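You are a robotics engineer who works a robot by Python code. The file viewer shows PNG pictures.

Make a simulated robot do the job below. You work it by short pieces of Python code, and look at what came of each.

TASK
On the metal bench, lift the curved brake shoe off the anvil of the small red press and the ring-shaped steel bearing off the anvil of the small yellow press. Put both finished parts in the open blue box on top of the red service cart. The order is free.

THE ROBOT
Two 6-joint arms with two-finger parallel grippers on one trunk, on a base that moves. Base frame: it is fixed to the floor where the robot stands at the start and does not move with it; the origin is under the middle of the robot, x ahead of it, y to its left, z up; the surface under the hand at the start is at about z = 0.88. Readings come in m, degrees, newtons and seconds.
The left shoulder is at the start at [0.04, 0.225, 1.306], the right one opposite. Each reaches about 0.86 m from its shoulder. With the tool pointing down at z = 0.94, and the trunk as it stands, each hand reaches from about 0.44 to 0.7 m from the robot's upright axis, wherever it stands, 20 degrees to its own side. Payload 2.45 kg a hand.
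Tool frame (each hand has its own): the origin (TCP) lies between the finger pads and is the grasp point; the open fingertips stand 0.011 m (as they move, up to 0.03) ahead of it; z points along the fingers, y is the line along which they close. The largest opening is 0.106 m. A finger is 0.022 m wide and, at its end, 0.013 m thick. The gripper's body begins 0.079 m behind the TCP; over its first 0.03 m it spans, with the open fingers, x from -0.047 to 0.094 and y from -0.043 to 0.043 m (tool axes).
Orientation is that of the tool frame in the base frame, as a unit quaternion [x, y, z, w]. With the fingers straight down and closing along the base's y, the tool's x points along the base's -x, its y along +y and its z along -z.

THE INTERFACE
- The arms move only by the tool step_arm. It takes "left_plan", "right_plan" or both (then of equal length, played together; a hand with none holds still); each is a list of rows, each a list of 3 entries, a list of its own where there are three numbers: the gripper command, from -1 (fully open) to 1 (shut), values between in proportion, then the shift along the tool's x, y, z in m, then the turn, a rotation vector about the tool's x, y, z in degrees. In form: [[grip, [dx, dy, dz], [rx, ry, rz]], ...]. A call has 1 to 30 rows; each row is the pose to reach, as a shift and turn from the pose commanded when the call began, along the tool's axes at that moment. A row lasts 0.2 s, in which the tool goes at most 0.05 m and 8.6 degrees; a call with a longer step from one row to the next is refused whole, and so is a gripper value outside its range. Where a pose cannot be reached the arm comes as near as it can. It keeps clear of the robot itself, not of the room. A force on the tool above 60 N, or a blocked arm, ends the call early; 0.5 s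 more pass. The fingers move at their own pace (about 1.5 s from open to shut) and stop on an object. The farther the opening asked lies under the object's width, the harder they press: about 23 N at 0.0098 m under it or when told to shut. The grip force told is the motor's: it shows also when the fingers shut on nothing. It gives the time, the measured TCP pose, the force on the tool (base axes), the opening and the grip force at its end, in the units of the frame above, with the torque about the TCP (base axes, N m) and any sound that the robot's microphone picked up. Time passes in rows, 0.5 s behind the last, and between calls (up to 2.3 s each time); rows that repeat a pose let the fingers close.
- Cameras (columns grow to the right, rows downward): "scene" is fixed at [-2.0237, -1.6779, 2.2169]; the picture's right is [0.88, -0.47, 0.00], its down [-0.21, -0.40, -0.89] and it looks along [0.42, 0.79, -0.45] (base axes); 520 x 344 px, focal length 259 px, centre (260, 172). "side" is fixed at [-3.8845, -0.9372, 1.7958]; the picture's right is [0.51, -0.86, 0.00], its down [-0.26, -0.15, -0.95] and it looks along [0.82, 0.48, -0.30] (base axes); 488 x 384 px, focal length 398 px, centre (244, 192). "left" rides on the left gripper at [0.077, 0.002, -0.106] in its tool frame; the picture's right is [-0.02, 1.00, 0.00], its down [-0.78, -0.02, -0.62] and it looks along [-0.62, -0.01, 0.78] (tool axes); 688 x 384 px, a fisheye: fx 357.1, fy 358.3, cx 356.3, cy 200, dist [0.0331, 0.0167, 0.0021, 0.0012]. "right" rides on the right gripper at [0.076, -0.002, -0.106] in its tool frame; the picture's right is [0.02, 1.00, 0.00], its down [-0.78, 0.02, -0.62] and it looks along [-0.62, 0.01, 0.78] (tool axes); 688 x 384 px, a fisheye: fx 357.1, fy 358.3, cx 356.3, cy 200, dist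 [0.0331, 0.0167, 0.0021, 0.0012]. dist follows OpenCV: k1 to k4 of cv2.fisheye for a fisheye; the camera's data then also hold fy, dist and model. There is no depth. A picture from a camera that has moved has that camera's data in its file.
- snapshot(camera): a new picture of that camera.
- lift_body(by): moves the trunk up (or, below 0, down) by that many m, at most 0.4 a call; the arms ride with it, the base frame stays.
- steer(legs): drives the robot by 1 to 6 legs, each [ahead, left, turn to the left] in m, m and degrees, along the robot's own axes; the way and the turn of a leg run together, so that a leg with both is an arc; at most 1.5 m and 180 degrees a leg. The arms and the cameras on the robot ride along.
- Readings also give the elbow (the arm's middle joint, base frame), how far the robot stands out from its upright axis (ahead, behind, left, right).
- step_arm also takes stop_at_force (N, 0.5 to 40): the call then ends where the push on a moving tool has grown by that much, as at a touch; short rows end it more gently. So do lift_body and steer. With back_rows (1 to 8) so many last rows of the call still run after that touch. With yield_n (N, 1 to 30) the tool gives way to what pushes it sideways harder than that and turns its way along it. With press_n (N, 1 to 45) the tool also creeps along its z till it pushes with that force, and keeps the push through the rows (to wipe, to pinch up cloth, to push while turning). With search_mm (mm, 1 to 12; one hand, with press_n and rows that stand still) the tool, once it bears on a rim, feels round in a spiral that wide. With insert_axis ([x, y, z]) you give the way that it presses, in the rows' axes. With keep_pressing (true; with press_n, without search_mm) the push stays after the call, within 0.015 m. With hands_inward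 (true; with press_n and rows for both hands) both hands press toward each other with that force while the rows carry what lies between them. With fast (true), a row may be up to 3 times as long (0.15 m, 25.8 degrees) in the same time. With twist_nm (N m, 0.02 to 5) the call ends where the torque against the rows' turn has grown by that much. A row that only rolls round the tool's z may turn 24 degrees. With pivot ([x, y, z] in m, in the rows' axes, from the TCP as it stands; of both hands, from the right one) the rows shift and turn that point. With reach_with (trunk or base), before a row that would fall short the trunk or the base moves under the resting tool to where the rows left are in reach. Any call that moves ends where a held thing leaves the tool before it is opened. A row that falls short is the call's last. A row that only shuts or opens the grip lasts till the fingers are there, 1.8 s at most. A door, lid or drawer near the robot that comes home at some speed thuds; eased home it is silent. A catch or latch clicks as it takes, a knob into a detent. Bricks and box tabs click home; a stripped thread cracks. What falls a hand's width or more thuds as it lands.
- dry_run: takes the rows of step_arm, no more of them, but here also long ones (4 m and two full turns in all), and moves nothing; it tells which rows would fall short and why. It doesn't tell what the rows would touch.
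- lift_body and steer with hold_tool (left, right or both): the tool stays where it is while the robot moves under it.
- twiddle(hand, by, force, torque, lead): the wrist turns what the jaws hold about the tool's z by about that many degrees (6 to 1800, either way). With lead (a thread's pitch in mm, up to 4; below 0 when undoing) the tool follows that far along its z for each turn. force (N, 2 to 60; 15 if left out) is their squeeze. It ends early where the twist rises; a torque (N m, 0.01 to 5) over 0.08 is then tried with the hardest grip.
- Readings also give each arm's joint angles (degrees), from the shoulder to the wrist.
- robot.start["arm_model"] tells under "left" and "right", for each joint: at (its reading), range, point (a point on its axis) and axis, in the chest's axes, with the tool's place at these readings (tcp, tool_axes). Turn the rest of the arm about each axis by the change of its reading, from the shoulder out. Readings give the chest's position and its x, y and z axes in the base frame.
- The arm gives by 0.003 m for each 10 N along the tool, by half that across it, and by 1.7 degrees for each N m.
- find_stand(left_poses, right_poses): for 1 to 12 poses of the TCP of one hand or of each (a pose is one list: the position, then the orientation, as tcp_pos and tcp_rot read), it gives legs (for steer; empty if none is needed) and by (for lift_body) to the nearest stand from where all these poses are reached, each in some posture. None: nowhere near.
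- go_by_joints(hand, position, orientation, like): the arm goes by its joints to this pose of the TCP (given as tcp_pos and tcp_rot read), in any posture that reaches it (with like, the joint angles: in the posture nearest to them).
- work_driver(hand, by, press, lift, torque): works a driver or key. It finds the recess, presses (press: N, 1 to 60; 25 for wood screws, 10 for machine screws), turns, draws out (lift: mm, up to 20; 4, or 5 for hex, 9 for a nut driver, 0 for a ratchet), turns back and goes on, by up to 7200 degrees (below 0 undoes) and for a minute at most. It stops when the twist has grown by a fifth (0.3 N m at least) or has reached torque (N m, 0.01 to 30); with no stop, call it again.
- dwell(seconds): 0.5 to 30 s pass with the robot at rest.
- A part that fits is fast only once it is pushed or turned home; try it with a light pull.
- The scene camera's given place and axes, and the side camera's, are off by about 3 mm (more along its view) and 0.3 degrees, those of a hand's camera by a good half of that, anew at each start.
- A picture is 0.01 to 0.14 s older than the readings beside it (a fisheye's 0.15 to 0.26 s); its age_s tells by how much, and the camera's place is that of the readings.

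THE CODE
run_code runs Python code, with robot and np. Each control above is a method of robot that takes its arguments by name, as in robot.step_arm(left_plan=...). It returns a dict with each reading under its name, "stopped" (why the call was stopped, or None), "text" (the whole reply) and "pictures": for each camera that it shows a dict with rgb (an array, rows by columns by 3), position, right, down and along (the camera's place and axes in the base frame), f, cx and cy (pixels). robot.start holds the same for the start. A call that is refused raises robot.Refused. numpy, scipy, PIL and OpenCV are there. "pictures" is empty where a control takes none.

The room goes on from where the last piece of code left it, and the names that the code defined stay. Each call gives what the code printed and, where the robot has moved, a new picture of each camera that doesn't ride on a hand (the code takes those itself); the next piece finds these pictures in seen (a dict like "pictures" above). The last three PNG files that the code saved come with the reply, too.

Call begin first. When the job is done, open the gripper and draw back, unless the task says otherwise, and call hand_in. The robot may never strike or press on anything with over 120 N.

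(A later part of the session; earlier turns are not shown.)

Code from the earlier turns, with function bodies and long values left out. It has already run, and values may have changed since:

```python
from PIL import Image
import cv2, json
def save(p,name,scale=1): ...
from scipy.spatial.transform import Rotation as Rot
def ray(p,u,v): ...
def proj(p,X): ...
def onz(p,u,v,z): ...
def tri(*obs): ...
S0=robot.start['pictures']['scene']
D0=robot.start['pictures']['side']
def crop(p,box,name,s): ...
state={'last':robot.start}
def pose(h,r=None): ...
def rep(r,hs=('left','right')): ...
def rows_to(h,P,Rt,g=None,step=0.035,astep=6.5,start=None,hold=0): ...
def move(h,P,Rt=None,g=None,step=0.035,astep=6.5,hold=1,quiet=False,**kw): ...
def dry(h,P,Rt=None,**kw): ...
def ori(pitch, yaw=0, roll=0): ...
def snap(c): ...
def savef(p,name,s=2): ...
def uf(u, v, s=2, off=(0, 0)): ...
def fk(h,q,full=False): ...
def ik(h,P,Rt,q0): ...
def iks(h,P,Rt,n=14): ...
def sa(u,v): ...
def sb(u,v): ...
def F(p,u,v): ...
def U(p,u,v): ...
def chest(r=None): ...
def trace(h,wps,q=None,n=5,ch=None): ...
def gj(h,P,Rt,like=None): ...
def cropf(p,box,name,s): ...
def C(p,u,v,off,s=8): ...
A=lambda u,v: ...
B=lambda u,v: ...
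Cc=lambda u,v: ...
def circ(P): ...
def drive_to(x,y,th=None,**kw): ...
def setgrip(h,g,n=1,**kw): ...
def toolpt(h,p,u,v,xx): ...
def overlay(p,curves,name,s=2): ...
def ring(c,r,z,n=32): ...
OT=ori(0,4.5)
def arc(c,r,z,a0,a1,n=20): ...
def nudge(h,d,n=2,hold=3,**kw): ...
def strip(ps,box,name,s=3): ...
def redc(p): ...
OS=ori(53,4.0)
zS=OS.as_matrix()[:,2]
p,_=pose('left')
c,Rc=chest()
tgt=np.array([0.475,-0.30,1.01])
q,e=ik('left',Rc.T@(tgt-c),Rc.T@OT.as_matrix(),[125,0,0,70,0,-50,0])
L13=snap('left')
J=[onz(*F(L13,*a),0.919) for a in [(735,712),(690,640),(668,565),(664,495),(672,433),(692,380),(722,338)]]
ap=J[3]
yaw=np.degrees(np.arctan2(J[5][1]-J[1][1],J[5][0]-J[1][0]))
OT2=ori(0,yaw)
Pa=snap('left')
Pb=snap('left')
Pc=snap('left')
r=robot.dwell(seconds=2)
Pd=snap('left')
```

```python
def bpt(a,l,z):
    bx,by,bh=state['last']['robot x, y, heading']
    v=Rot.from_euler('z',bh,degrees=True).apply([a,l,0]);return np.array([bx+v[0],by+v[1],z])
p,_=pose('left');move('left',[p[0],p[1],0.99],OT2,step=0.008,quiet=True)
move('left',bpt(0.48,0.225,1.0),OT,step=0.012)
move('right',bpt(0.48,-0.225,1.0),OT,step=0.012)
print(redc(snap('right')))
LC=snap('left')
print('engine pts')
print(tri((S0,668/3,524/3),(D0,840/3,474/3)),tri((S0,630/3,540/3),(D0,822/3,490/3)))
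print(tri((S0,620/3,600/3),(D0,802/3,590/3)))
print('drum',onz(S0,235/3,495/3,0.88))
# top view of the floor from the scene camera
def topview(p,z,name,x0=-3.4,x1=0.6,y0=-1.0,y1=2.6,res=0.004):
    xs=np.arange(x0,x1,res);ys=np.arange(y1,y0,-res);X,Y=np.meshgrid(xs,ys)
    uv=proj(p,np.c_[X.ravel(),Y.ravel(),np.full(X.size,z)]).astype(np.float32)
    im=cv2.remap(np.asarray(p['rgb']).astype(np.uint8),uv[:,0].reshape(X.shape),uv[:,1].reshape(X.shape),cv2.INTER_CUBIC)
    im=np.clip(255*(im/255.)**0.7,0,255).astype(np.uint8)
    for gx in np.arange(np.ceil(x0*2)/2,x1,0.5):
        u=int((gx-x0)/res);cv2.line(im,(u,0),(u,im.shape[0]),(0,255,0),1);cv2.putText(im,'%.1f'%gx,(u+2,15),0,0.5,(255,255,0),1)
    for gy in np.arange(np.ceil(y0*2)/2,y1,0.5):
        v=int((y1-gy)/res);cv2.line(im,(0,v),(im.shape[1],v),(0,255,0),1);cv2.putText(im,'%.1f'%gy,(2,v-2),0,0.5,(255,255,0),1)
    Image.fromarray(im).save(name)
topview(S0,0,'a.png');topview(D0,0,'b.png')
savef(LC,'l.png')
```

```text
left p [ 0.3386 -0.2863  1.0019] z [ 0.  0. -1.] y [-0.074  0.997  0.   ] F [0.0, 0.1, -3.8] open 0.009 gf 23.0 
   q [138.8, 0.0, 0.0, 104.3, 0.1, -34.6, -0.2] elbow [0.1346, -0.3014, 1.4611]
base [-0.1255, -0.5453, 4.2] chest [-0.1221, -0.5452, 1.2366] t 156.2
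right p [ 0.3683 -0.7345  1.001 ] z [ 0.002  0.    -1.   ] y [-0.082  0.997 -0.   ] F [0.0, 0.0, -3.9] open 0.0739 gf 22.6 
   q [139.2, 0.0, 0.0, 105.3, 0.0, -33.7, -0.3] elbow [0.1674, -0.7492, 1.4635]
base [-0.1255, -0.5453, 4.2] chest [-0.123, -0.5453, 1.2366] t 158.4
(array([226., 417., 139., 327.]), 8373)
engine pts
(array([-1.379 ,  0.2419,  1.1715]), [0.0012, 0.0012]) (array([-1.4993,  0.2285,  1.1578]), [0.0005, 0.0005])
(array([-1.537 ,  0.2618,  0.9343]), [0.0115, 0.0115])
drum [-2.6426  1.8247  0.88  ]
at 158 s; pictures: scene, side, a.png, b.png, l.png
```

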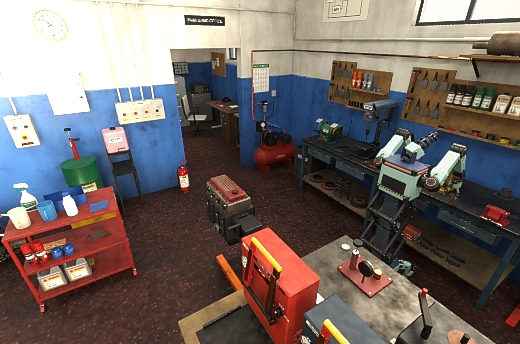

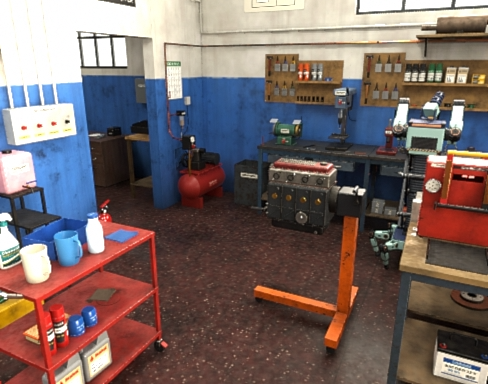

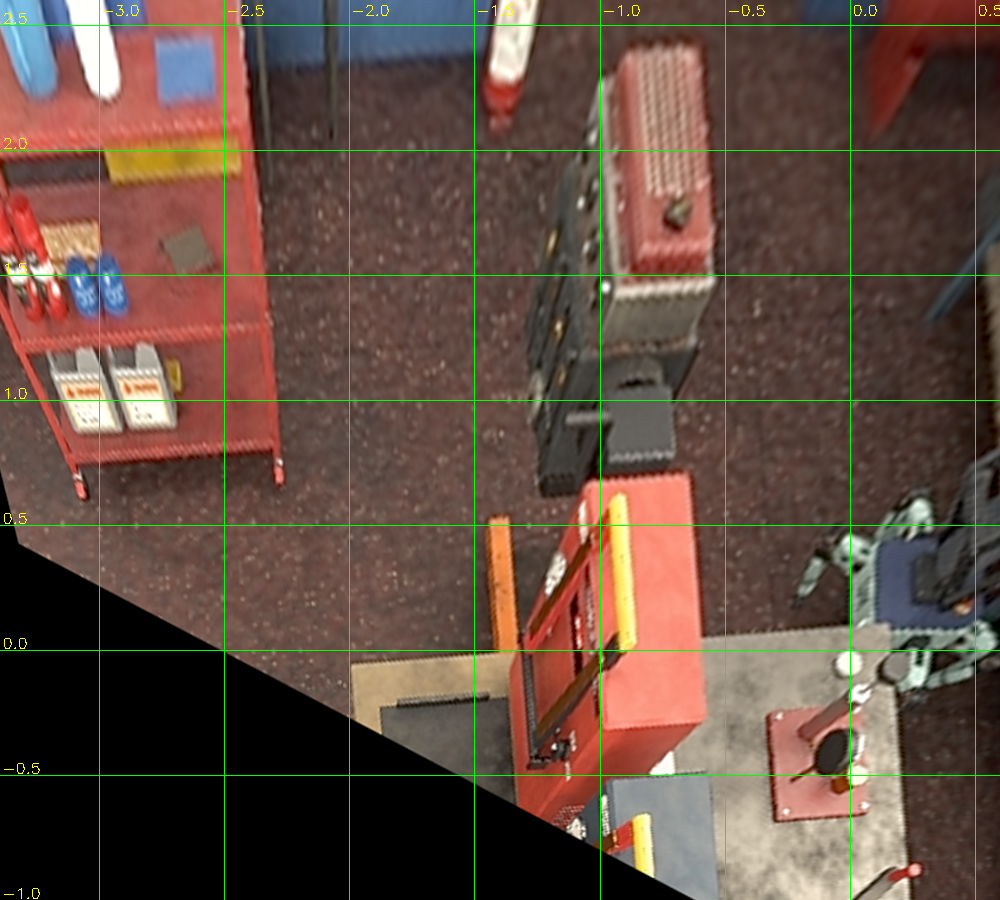

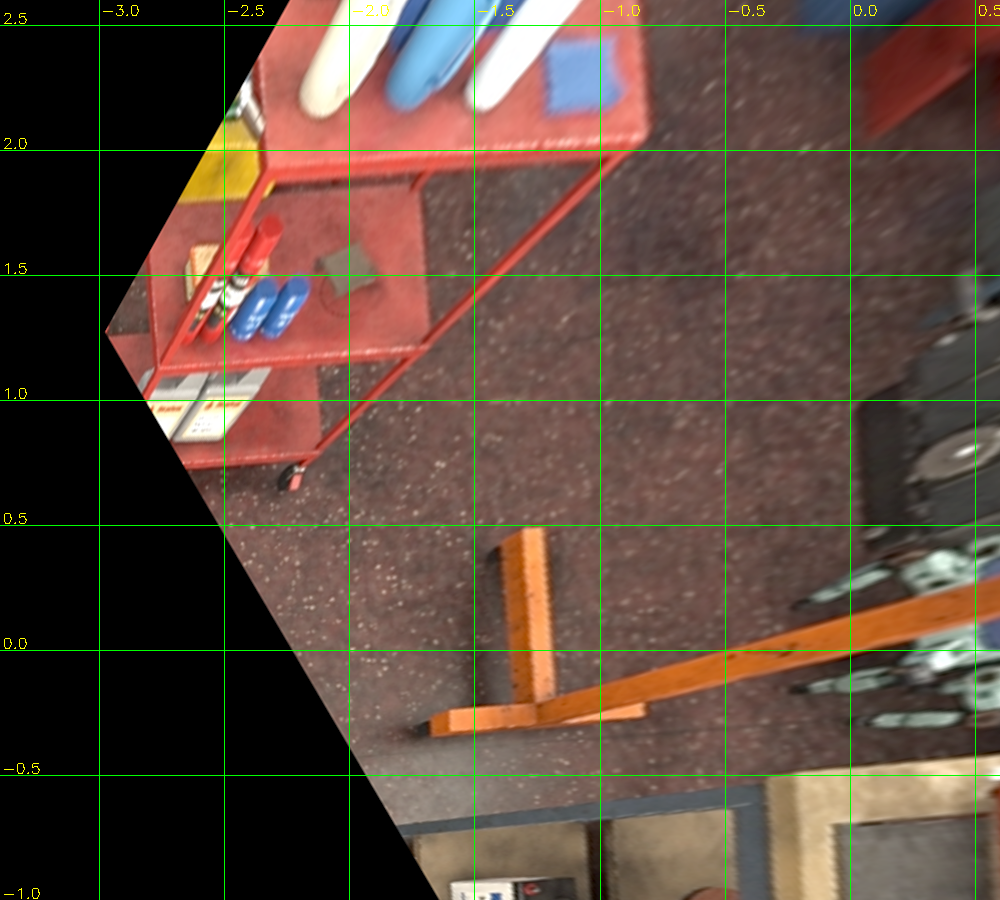

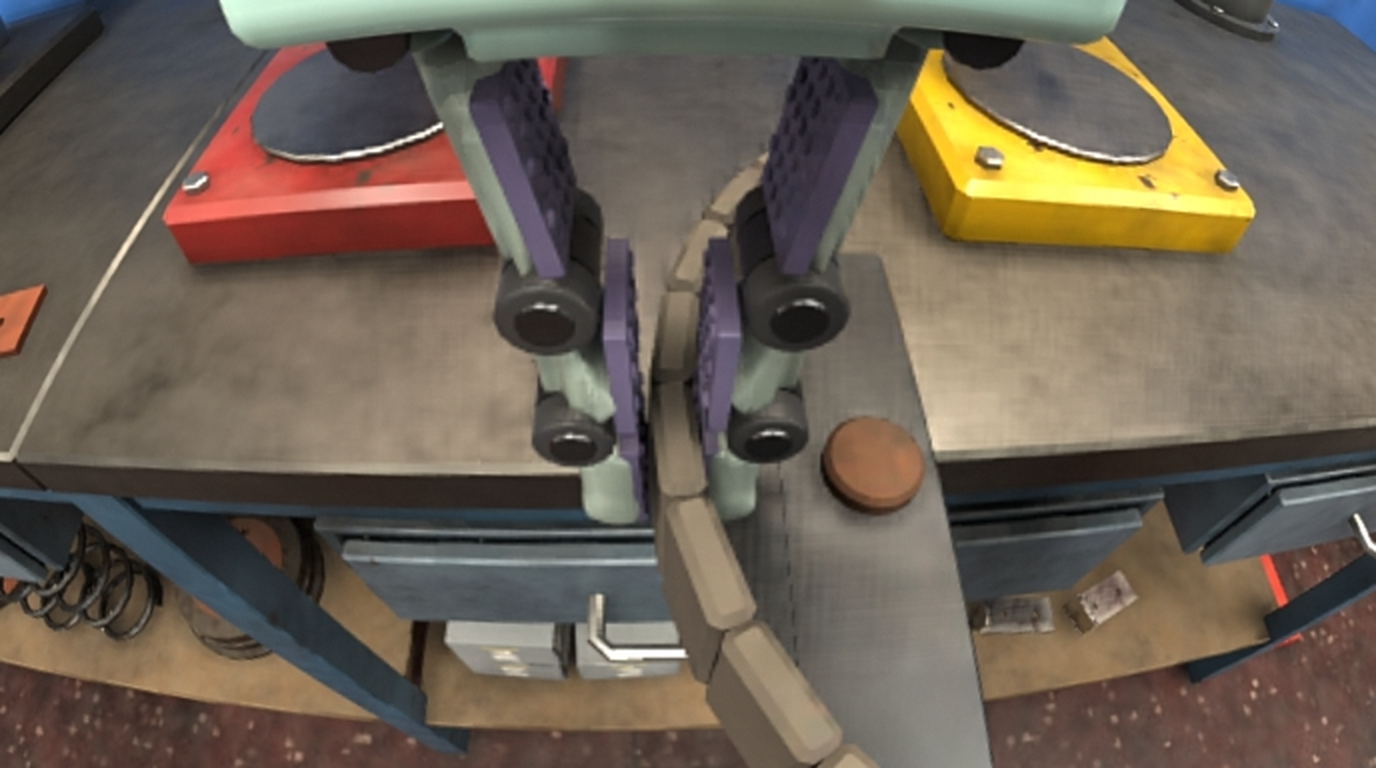

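```python
r=robot.lift_body(by=0.11);state['last']=r
drive_to(-0.22,0.10)
Pa=snap('left');Pb=snap('right')
ok=lambda: state['last']['left_opening']>0.007 and state['last']['right_opening']>0.07 and not state['last']['stopped']
if ok(): drive_to(-0.55,1.08)
strip([Pa,Pb,snap('left'),snap('right')],(150,40,540,384),'a.png',1.6)
```

```text
legs [[-0.047, 0.65, 0.0]]
left p [0.2446 0.3581 1.1118] z [ 0.    -0.006 -1.   ] y [-0.068  0.998 -0.006] F [0.3, 1.4, -4.5] open 0.009 gf 23.2 
   q [138.9, 0.2, 0.0, 104.5, 0.3, -34.3, -0.5] elbow [0.0412, 0.3465, 1.5725]
right p [ 0.2737 -0.0901  1.1122] z [ 0.002 -0.002 -1.   ] y [-0.076  0.997 -0.002] F [0.2, 1.0, -3.5] open 0.0739 gf 22.9 
   q [139.2, 0.0, 0.0, 105.3, 0.0, -33.9, -0.3] elbow [0.0742, -0.1059, 1.5735]
base [-0.2176, 0.0953, 4.0] chest [-0.2175, 0.1, 1.3474] t 170.1
stands out [0.527, 0.331, 0.39, 0.388]
legs [[-0.263, 1.005, 0.0]]
left p [-0.077   1.3265  1.1101] z [-0.004 -0.004 -1.   ] y [-0.056  0.998 -0.004] F [0.5, 0.1, -4.4] open 0.009 gf 22.8 
   q [138.9, 0.3, 0.0, 104.5, 0.2, -34.4, -0.5] elbow [-0.2864, 1.3158, 1.5745]
right p [-0.0548  0.8777  1.1101] z [-0.004 -0.002 -1.   ] y [-0.064  0.998 -0.002] F [0.3, 0.2, -3.6] open 0.0739 gf 22.5 
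   q [139.1, 0.0, 0.0, 105.2, 0.0, -33.9, -0.4] elbow [-0.2577, 0.865, 1.5745]
base [-0.5488, 1.0724, 3.6] chest [-0.5424, 1.0742, 1.3482] t 184.0
stands out [0.531, 0.335, 0.391, 0.388]
at 184 s; pictures: scene, side, a.png
```

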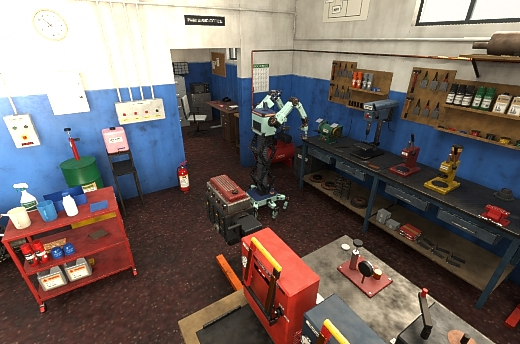

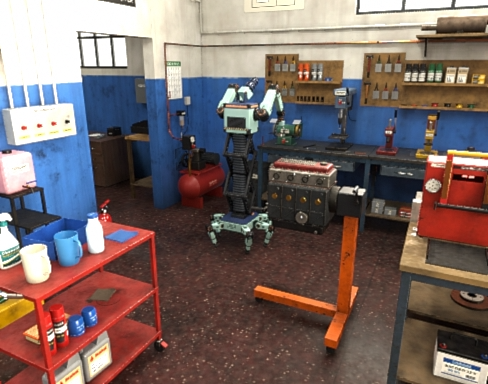

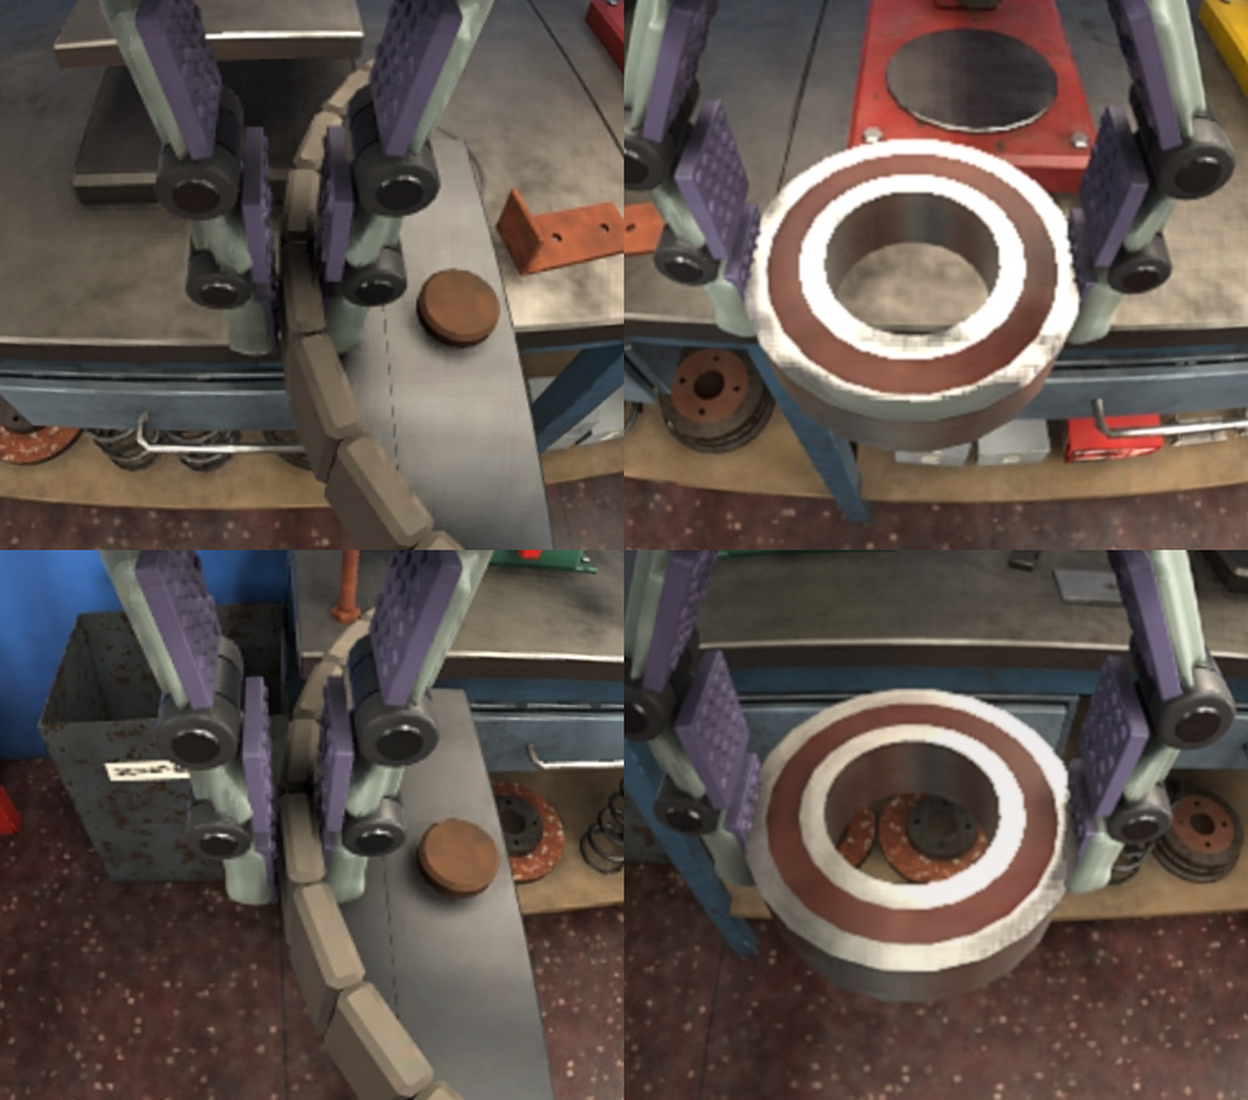

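```python
r=robot.steer(legs=[[0,0,90.],[0,0,90.]]);state['last']=r;rep(r)
Pa=snap('left');Pb=snap('right')
if ok(): drive_to(-1.62,1.08)
L20=snap('left');R20=snap('right')
savef(L20,'l.png');savef(R20,'r.png')
```

```text
left p [-1.0245  0.837   1.1115] z [ 0.002  0.008 -1.   ] y [ 0.022 -1.    -0.008] F [-0.5, -0.3, -3.7] open 0.009 gf 22.8 
   q [138.9, 0.3, 0.0, 104.4, 0.2, -34.4, -0.5] elbow [-0.8177, 0.8364, 1.5745]
right p [-1.0314  1.2867  1.1096] z [ 0.002  0.    -1.   ] y [ 0.03 -1.    0.  ] F [-1.0, -0.2, -3.7] open 0.0739 gf 23.2 
   q [139.1, -0.1, 0.0, 105.2, 0.0, -33.8, -0.3] elbow [-0.8304, 1.2929, 1.574]
base [-0.5424, 1.071, -178.6] chest [-0.5513, 1.0739, 1.3479] t 205.1
legs [[1.077, -0.035, 0.0]]
left p [-2.1098  0.8559  1.1137] z [-0.004  0.006 -1.   ] y [ 0.012 -1.    -0.006] F [-0.2, -0.5, -4.0] open 0.009 gf 22.7 
   q [139.0, 0.3, 0.0, 104.5, 0.2, -34.3, -0.5] elbow [-1.9074, 0.8559, 1.5696]
right p [-2.1127  1.3058  1.1143] z [-0.004 -0.002 -1.   ] y [ 0.02  -1.     0.002] F [-1.0, -0.1, -3.8] open 0.0739 gf 22.6 
   q [139.2, 0.0, 0.0, 105.4, 0.0, -33.7, -0.3] elbow [-1.9136, 1.3075, 1.5723]
base [-1.6398, 1.0884, -179.0] chest [-1.6335, 1.0887, 1.348] t 220.1
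stands out [0.525, 0.345, 0.389, 0.389]
at 220 s; pictures: scene, side, l.png, r.png
```

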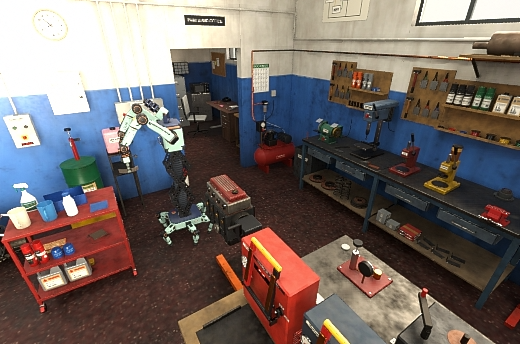

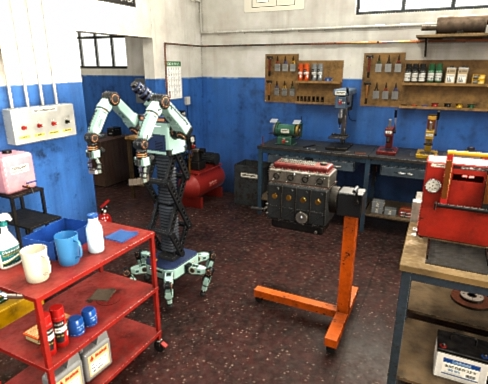

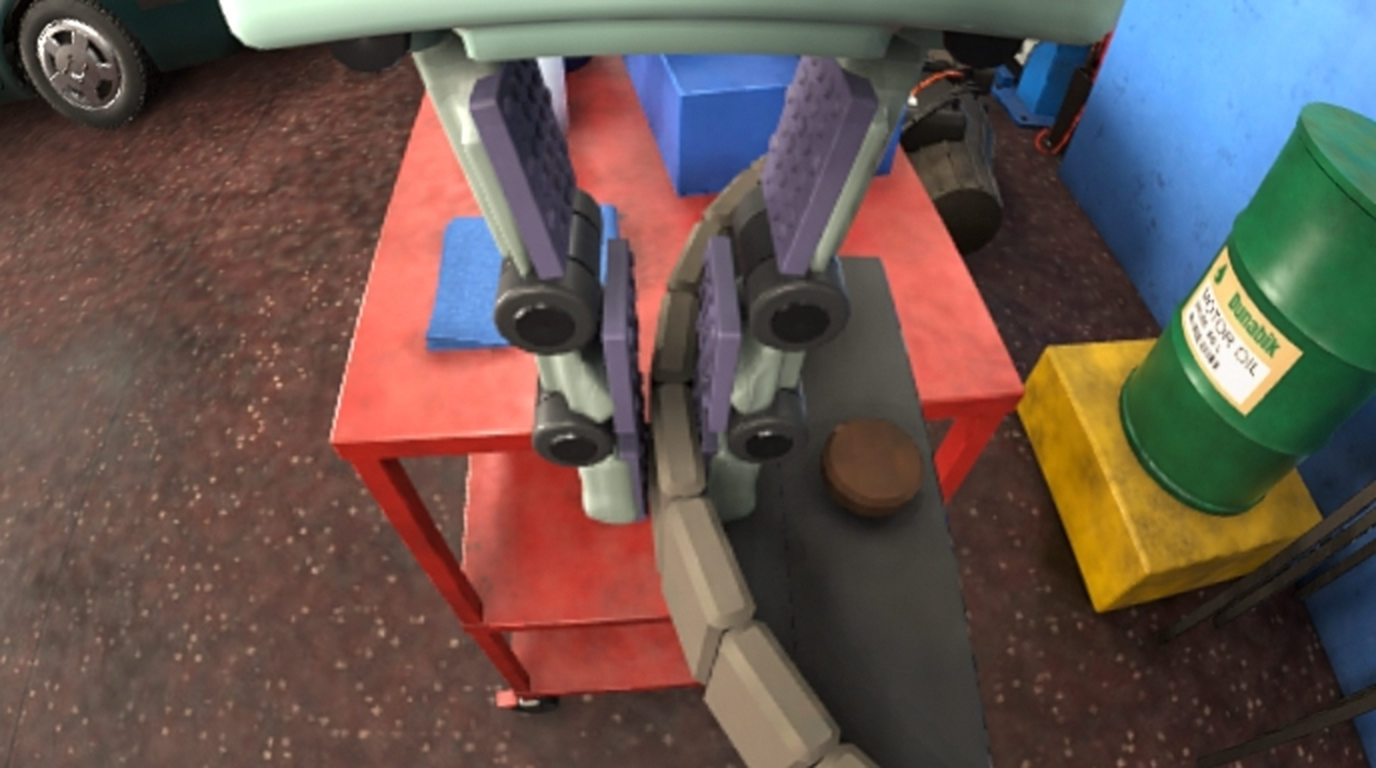

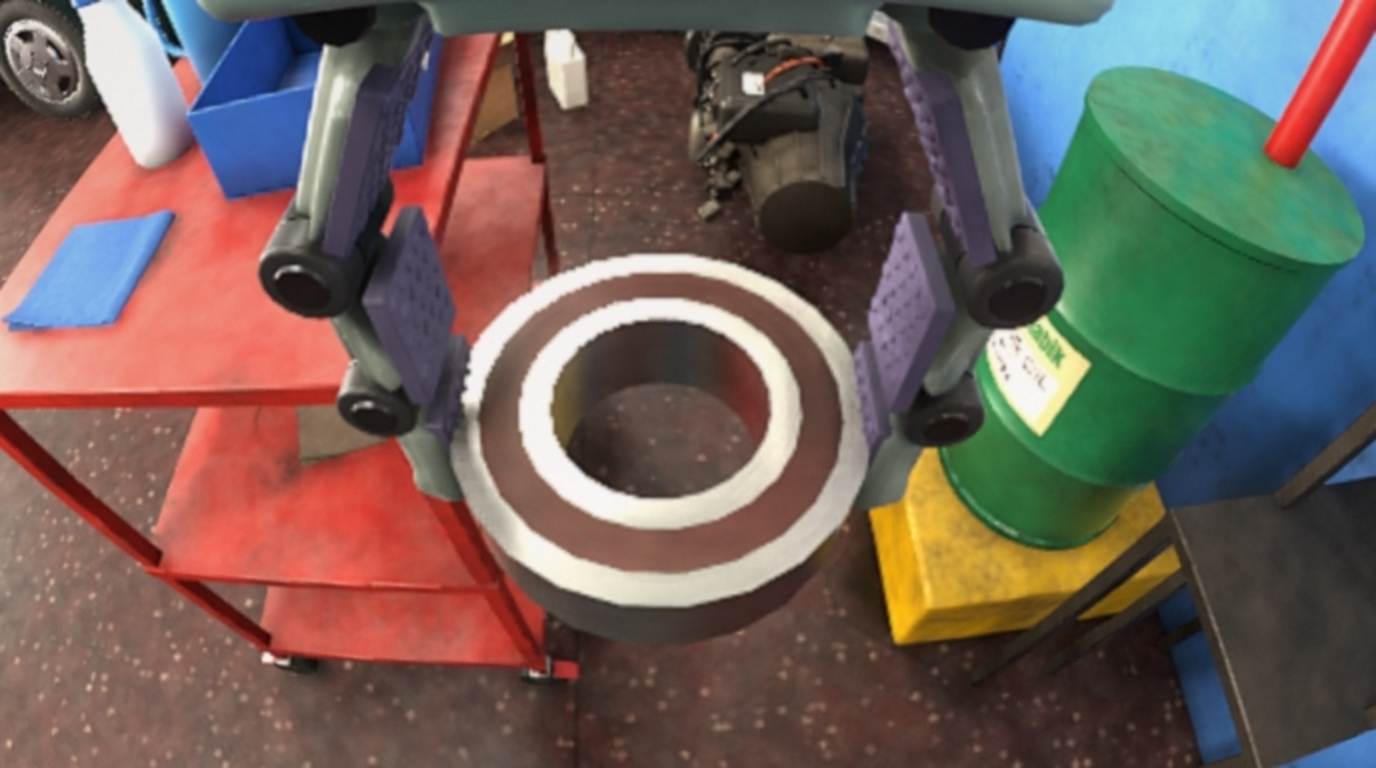

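```python
print('box near-left top',tri(F(L20,680,94),F(R20,187,113),sa(848,238)))
print('box near-left bottom',tri(F(L20,678,196),F(R20,228,199)))
print('box near-right bottom',tri(F(L20,890,174),F(R20,422,165)))
print('cart corner -y',onz(*F(L20,332,442),0.845),'+y',onz(*F(L20,1024,395),0.845))
print('cloth corner',tri(F(L20,427,347),F(R20,5,322)))
print('wheel',tri(F(L20,498,700),F(R20,264,660)),onz(*F(R20,577,672),0.05))
print('stool foot',onz(*F(R20,975,682),0),onz(*F(L20,1167,637),0),onz(*F(L20,1200,762),0))
print('stool shelf corner',onz(*F(R20,1172,512),0.5))
print('yellow tray',onz(*F(R20,897,643),0),onz(*F(L20,1097,610),0))
```

```text
box near-left top (array([-2.5051,  0.8774,  0.9553]), [0.0044, 0.0027, 0.0036])
box near-left bottom (array([-2.5122,  0.8742,  0.8518]), [0.0007, 0.0007])
box near-right bottom (array([-2.5506,  1.0678,  0.8523]), [0.0005, 0.0005])
cart corner -y [-2.2717  0.6402  0.845 ] +y [-2.3063  1.115   0.845 ]
cloth corner (array([-2.3422,  0.6984,  0.8618]), [0.0028, 0.0028])
wheel (array([-2.2778,  0.5962,  0.056 ]), [0.0037, 0.0037]) [-2.3246  1.1562  0.05  ]
stool foot [-2.3203  1.8476  0.    ] [-2.3235  1.8589  0.    ] [-2.0701  1.8553  0.    ]
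stool shelf corner [-2.3969  1.949   0.5   ]
yellow tray [-2.3994  1.7083 -0.    ] [-2.4015  1.7094  0.    ]
at 220 s; pictures: none, as the robot has not moved
```

```python
ub=np.array([-0.981,-0.195,0]);vb=np.array([-0.195,0.981,0]);BX=np.array([-2.6776,0.942,0])
def bx(u,v,z): return BX+u*ub+v*vb+np.array([0,0,z])
TR=bx(-0.068,-0.045,0.877);TS=bx(-0.025,0.015,0.889)
def test(h,T,yaw,base,head,cz):
    Rc=Rot.from_euler('z',head,degrees=True).as_matrix();c=np.array([base[0],base[1],cz]);out=[]
    q=np.array([139,0,0,105,0,-34,0.])
    P0=c+Rc@np.array([0.48,0.225 if h=='left' else -0.225,0]);P0[2]=T[2]+0.15
    for t in np.linspace(0,1,6):
        q,e=ik(h,Rc.T@(P0+(T+[0,0,0.15]-P0)*t-c),Rc.T@ori(0,head+(yaw-head)*t).as_matrix(),q)
    qa,ea=q,e
    qb,eb=ik(h,Rc.T@(T-c),Rc.T@ori(0,yaw).as_matrix(),q)
    el=Rc@fk(h,qb,True)[2][3]+c
    print(h,base,head,cz,'up',qa.round(0),round(ea,3),'down',qb.round(0),round(eb,3),'elbow',el.round(2))
for head in (215,230,245):
    for cz in (1.15,1.22): test('right',TR,281.2,(-1.845,1.0),head,cz)
for head in (150,135,120):
    for cz in (1.15,1.22): test('left',TS,191.2,(-1.845,1.0),head,cz)
```

```text
right (-1.845, 1.0) 215 1.15 up [104.  12.   0.  11.  -3. -92. -78.] 0.032 down [ 90.  12.   0.  11.  -0. -79. -78.] 0.017 elbow [-2.31  1.04  1.12]
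right (-1.845, 1.0) 215 1.22 up [ 98.  12.   0.  11.  -2. -86. -78.] 0.011 down [ 84.  12.   0.  11.   1. -71. -79.] 0.051 elbow [-2.3   1.04  1.16]
right (-1.845, 1.0) 230 1.15 up [130.  33.   0.  52. -21. -74. -72.] 0.0 down [115.  34.   0.  54. -16. -58. -74.] 0.0 elbow [-2.35  1.03  1.24]
right (-1.845, 1.0) 230 1.22 up [124.  34.   0.  55. -20. -66. -72.] 0.0 down [104.  32.   0.  49.  -9. -54. -77.] 0.0 elbow [-2.35  1.02  1.26]
right (-1.845, 1.0) 245 1.15 up [161.  64.   0.  68. -59. -82. -56.] 0.0 down [141.  67.   0.  70. -55. -61. -57.] 0.0 elbow [-2.38  1.09  1.23]
right (-1.845, 1.0) 245 1.22 up [155.  68.   0.  71. -61. -74. -55.] 0.0 down [124.  62.   0.  66. -40. -49. -65.] 0.0 elbow [-2.39  1.05  1.28]
left (-1.845, 1.0) 150 1.15 up [105.  18.   0.  11.  -5. -88.  23.] 0.146 down [ 91.  18.   0.  11.  -0. -76.  23.] 0.123 elbow [-2.31  0.89  1.13]
left (-1.845, 1.0) 150 1.22 up [ 99.  18.   0.  11.  -3. -83.  23.] 0.121 down [ 85.  18.   0.  11.   2. -68.  23.] 0.152 elbow [-2.31  0.89  1.16]
left (-1.845, 1.0) 135 1.15 up [116.  37.   0.  23. -15. -88.  23.] 0.0 down [105.  38.   0.  32. -10. -70.  22.] 0.0 elbow [-2.35  0.91  1.19]
left (-1.845, 1.0) 135 1.22 up [114.  38.   0.  32. -15. -77.  24.] 0.0 down [ 90.  37.   0.  21.   0. -69.  20.] 0.0 elbow [-2.35  0.92  1.19]
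left (-1.845, 1.0) 120 1.15 up [153.  64.   0.  49. -54. -85.  35.] 0.0 down [135.  68.   0.  53. -45. -66.  34.] 0.0 elbow [-2.37  0.87  1.22]
left (-1.845, 1.0) 120 1.22 up [149.  68.   0.  54. -54. -77.  37.] 0.0 down [116.  63.   0.  49. -27. -57.  26.] 0.0 elbow [-2.38  0.9   1.26]
at 220 s; pictures: none, as the robot has not moved
```

```python
drive_to(-1.835,1.0)
if ok():
    r=robot.steer(legs=[[0,0,float((232-state['last']['robot x, y, heading'][2])%360)]]);state['last']=r;rep(r);print(r['stands out'])
L21=snap('left');R21=snap('right')
savef(R21,'r.png');savef(L21,'l.png')
```

```text
legs [[0.197, 0.085, 0.0]]
left p [-2.3008  0.7668  1.1144] z [-0.006  0.006 -1.   ] y [ 0.012 -1.    -0.006] F [1.6, -0.1, -3.8] open 0.009 gf 23.3 
   q [138.9, 0.3, 0.0, 104.5, 0.3, -34.4, -0.5] elbow [-2.1021, 0.7693, 1.5751]
right p [-2.3051  1.2169  1.1142] z [-0.004  0.002 -1.   ] y [ 0.022 -1.    -0.002] F [0.7, -0.4, -3.8] open 0.0739 gf 22.6 
   q [139.2, 0.0, 0.0, 105.4, 0.0, -33.8, -0.3] elbow [-2.1099, 1.2187, 1.5743]
base [-1.8326, 0.9976, -178.8] chest [-1.8247, 0.9994, 1.3476] t 224.2
stands out [0.521, 0.333, 0.39, 0.389]
left p [-1.9557  0.4843  1.1126] z [-0.004  0.003 -1.   ] y [ 0.776 -0.63  -0.004] F [-0.1, 0.6, -3.5] open 0.009 gf 23.1 
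   q [138.8, 0.3, 0.0, 104.3, 0.2, -34.5, -0.5] elbow [-1.8301, 0.6402, 1.5705]
right p [-2.3051  0.7689  1.1126] z [ 0.003  0.004 -1.   ] y [ 0.784 -0.621 -0.   ] F [-0.1, -0.3, -3.3] open 0.0739 gf 22.6 
   q [139.1, 0.0, 0.0, 105.3, 0.0, -33.9, -0.3] elbow [-2.1815, 0.9245, 1.5758]
base [-1.8303, 1.0017, -128.9] chest [-1.8308, 0.9973, 1.347] t 231.3
[0.527, 0.352, 0.388, 0.389]
at 231 s; pictures: scene, side, r.png, l.png
```

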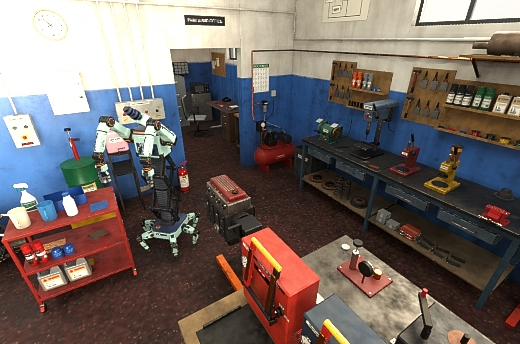

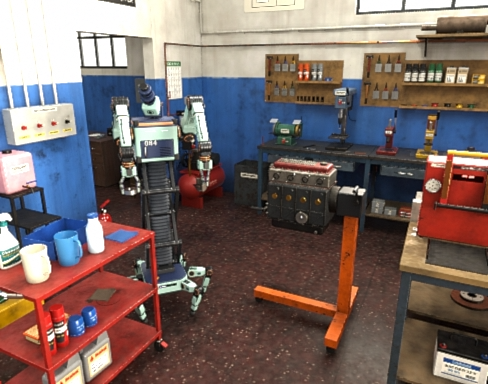

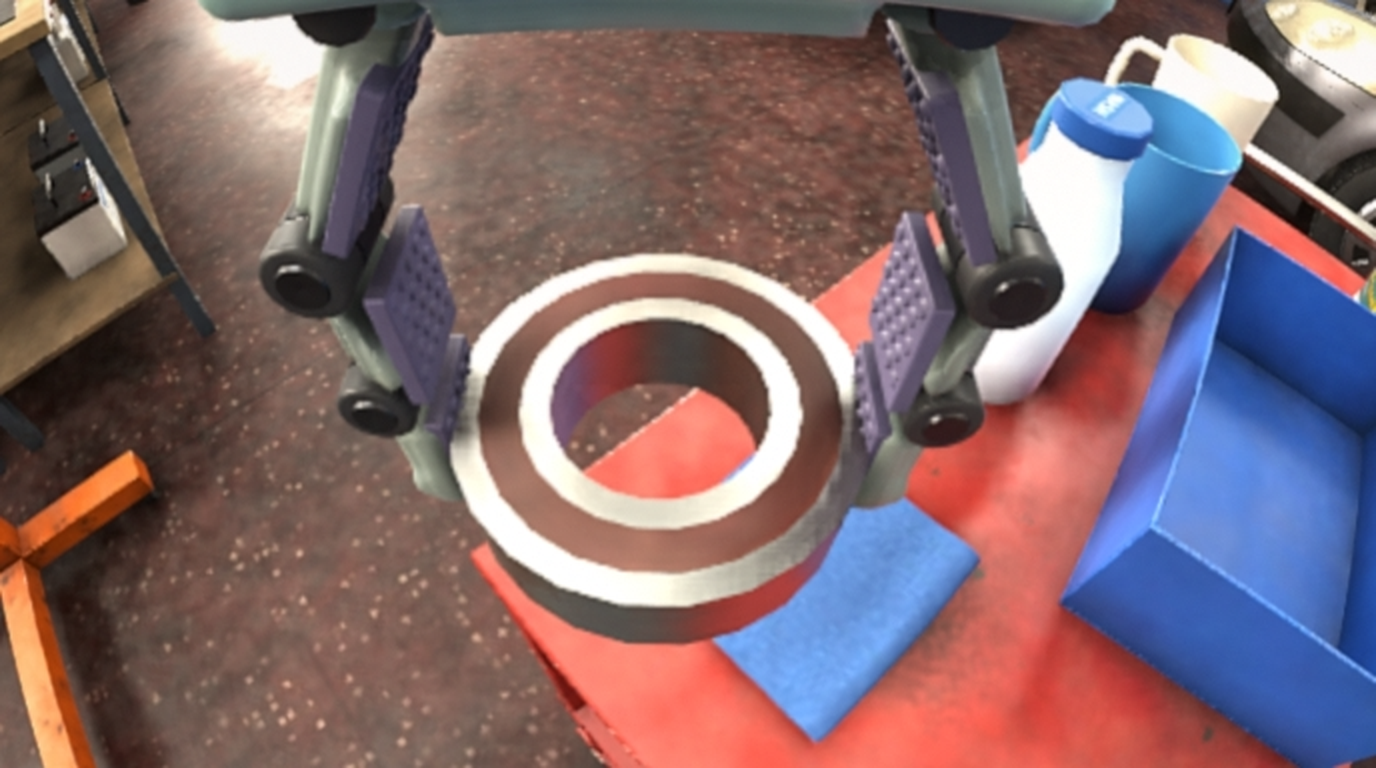

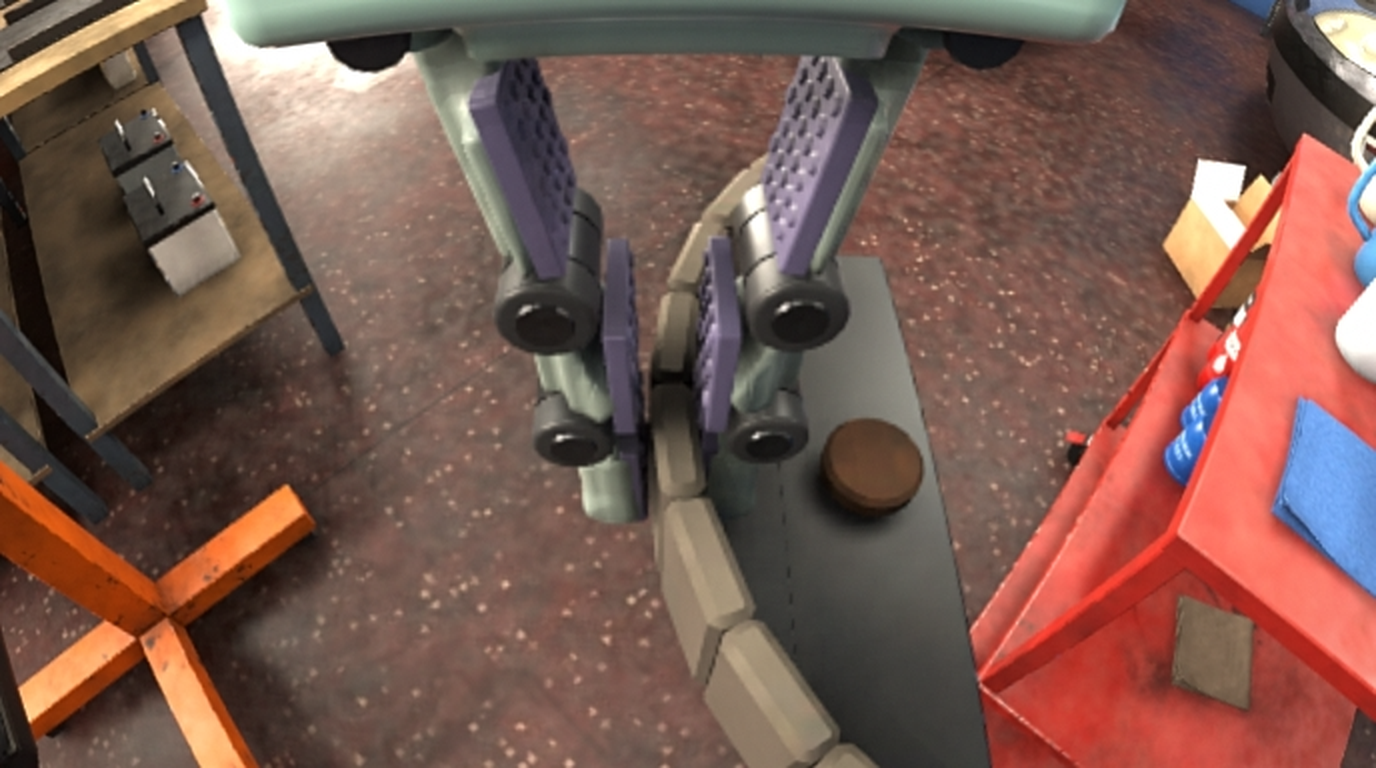

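```python
nl,_=tri(F(L20,680,94),F(R20,187,113),F(R21,1153,527));print('near-left top',nl,_)
print('near-left bottom',tri(F(L20,678,196),F(R20,228,199),F(R21,1061,602)))
print('far-left top',onz(*F(R21,1236,228),nl[2]),'far right floor',onz(*F(R21,1364,437),0.855))
print('bottle cap',tri(F(R21,1106,110),(S0,198/3,580/3),(D0,277/3,642/3)))
def boxlines(z0=0.855,z1=0.953):
    out=[]
    cs=[(-.149,-.099),(.149,-.099),(.149,.099),(-.149,.099)]
    for z in (z0,z1):
        for i in range(4):
            a=bx(*cs[i],z);b=bx(*cs[(i+1)%4],z);out.append(np.linspace(a,b,14))
    return out
overlay(R21,boxlines(),'a.png')
r=robot.lift_body(by=-0.06);state['last']=r;rep(r)
O1=ori(0,255)
dry('right',[-2.42,0.91,1.06],O1)
move('right',[-2.42,0.91,1.06],O1,step=0.012,astep=3)
r=robot.lift_body(by=-0.07,hold_tool='right');state['last']=r;rep(r)
R22=snap('right');overlay(R22,boxlines(),'r.png')
```

```text
near-left top [-2.51    0.8749  0.9504] [0.0011, 0.0016, 0.0012]
near-left bottom (array([-2.5106,  0.8747,  0.8524]), [0.0006, 0.0014, 0.0011])
far-left top [-2.7979  0.814   0.9504] far right floor [-2.8402  1.0054  0.855 ]
bottle cap (array([-2.6046,  0.7373,  1.0587]), [0.0024, 0.0053, 0.0057])
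left p [-1.9542  0.4845  1.0538] z [-0.006 -0.001 -1.   ] y [ 0.778 -0.628 -0.004] F [0.6, 0.8, -3.8] open 0.009 gf 22.6 
   q [139.0, 0.2, 0.0, 104.4, 0.3, -34.4, -0.5] elbow [-1.8284, 0.6411, 1.5135]
right p [-2.3025  0.7691  1.0525] z [-0.001 -0.003 -1.   ] y [ 0.784 -0.621  0.001] F [0.0, 0.7, -3.2] open 0.0739 gf 22.6 
   q [139.3, 0.0, 0.0, 105.5, 0.1, -33.8, -0.4] elbow [-2.176, 0.922, 1.5142]
base [-1.8303, 1.0017, -128.8] chest [-1.8297, 1.0009, 1.2872] t 232.7
every row is in reach
right p [-2.4215  0.9085  1.0591] z [-0.002  0.003 -1.   ] y [ 0.965 -0.261 -0.003] F [0.5, 0.3, -3.8] open 0.0739 gf 23.2 
   q [147.5, 41.2, 0.0, 104.9, -49.7, -47.0, -10.1] elbow [-2.2961, 1.1206, 1.4762]
base [-1.8303, 1.0017, -128.8] chest [-1.831, 0.9981, 1.2874] t 237.4
left p [-1.9548  0.4821  0.9804] z [-0.004  0.003 -1.   ] y [ 0.778 -0.628 -0.004] F [1.1, 0.1, -3.9] open 0.009 gf 23.2 
   q [138.8, 0.3, 0.0, 104.3, 0.2, -34.4, -0.5] elbow [-1.8256, 0.6449, 1.4426]
right p [-2.4217  0.9085  1.0594] z [ 0.     0.003 -1.   ] y [ 0.965 -0.261 -0.   ] F [0.4, -0.7, -2.9] open 0.0739 gf 22.5 
   q [156.8, 40.1, 0.0, 104.0, -45.5, -56.6, -12.8] elbow [-2.2748, 1.1419, 1.4301]
base [-1.8303, 1.0017, -128.8] chest [-1.8313, 0.9963, 1.217] t 239.2
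at 239 s; pictures: scene, side, a.png, r.png
```

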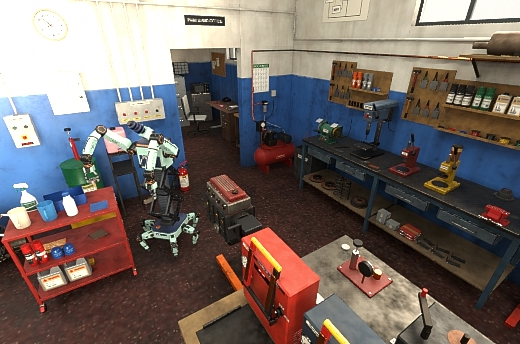

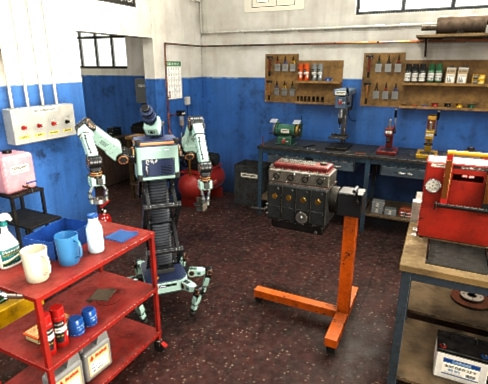

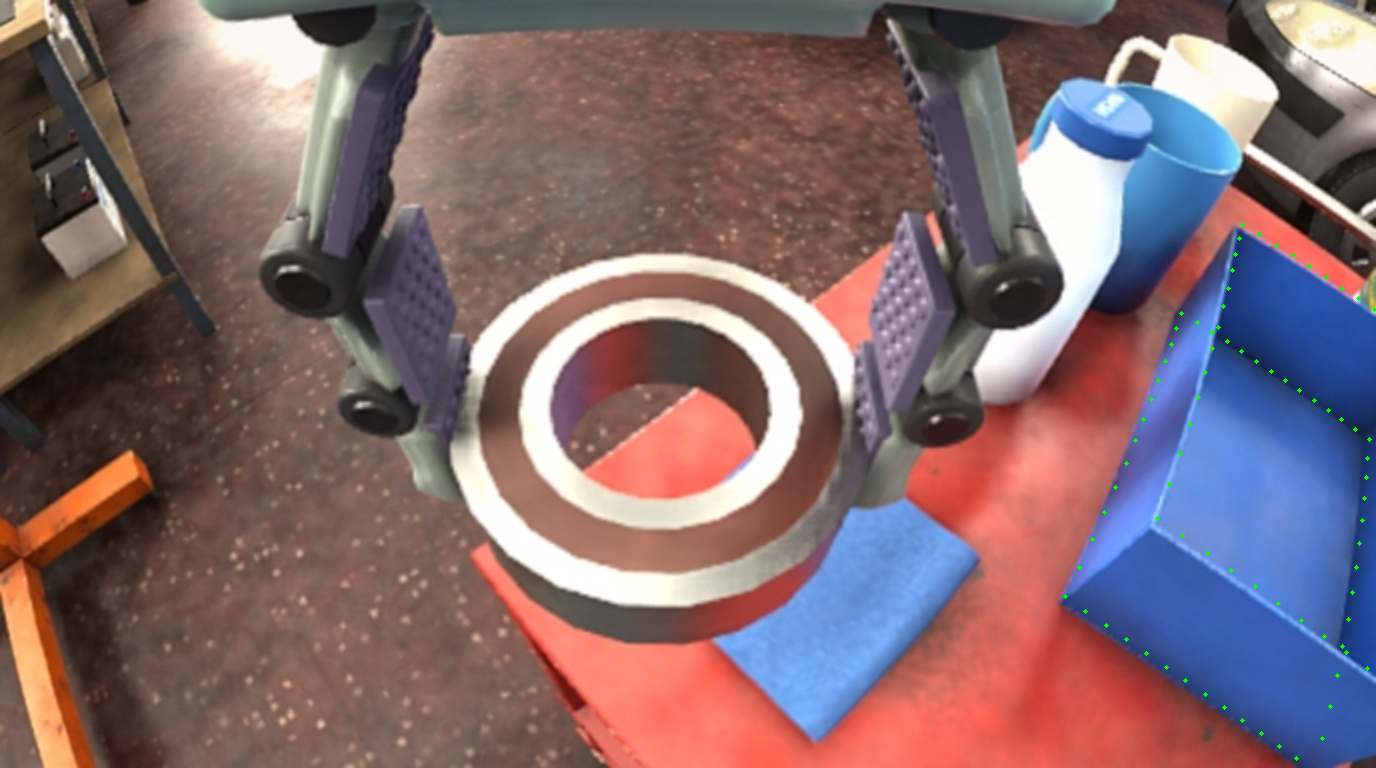

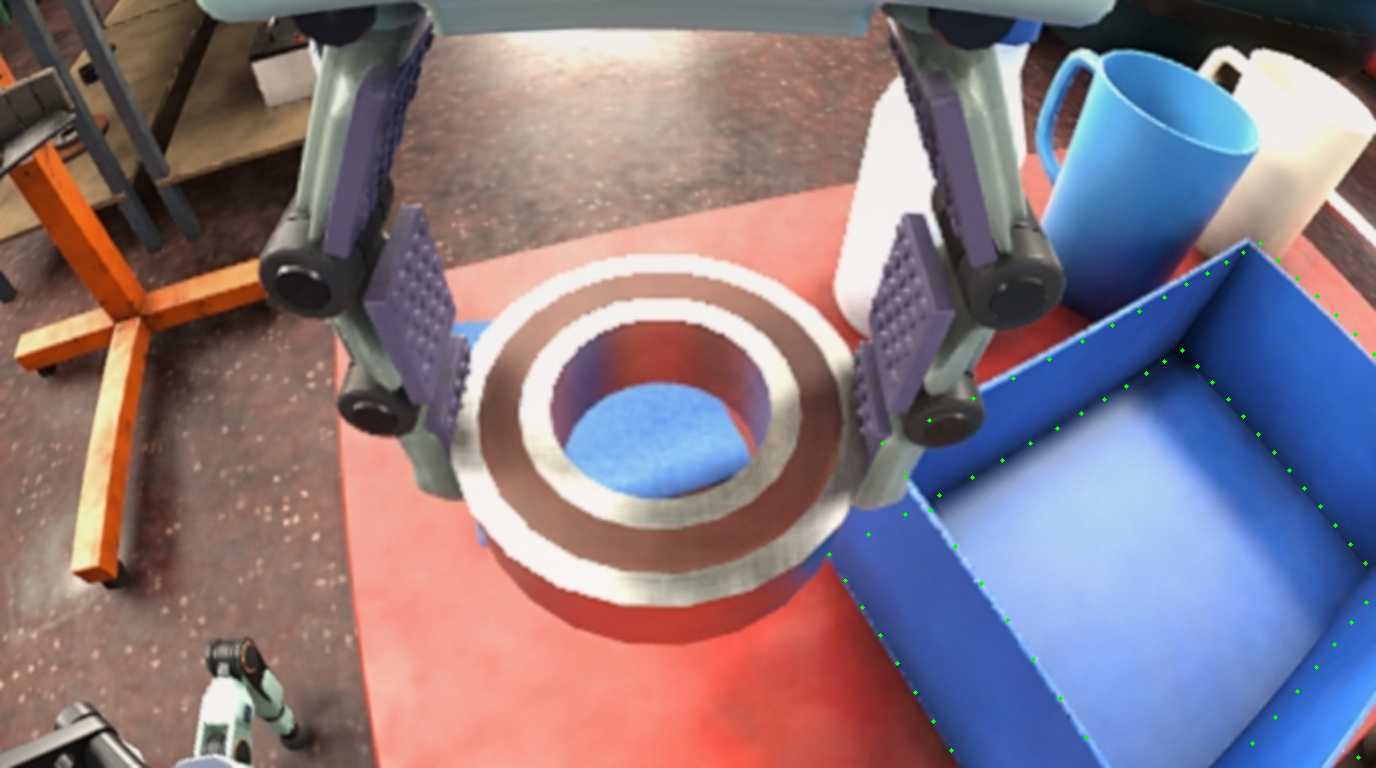

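```python
BX=BX+np.array([0.001,-0.002,0])
TR=bx(-0.062,-0.040,0.877);OR_=ori(0,281.5)
dry('right',TR+[0,0,0.14],OR_)
move('right',TR+[0,0,0.14],OR_,step=0.012,astep=3)
dry('right',TR-[0,0,0.008],OR_)
R23=snap('right');overlay(R23,boxlines(0.854,0.951)+[ring(TR,0.039,0.855)],'r.png')
```

```text
every row is in reach
right p [-2.6071  0.913   1.0162] z [ 0.001  0.002 -1.   ] y [0.98  0.197 0.002] F [-0.4, 0.2, -3.0] open 0.0739 gf 22.7 
   q [120.3, 36.1, 0.0, 48.1, -18.6, -68.4, -75.2] elbow [-2.3279, 1.0379, 1.3213]
base [-1.8303, 1.0017, -128.8] chest [-1.8295, 0.9984, 1.2167] t 243.1
every row is in reach
at 243 s; pictures: scene, side, r.png
```

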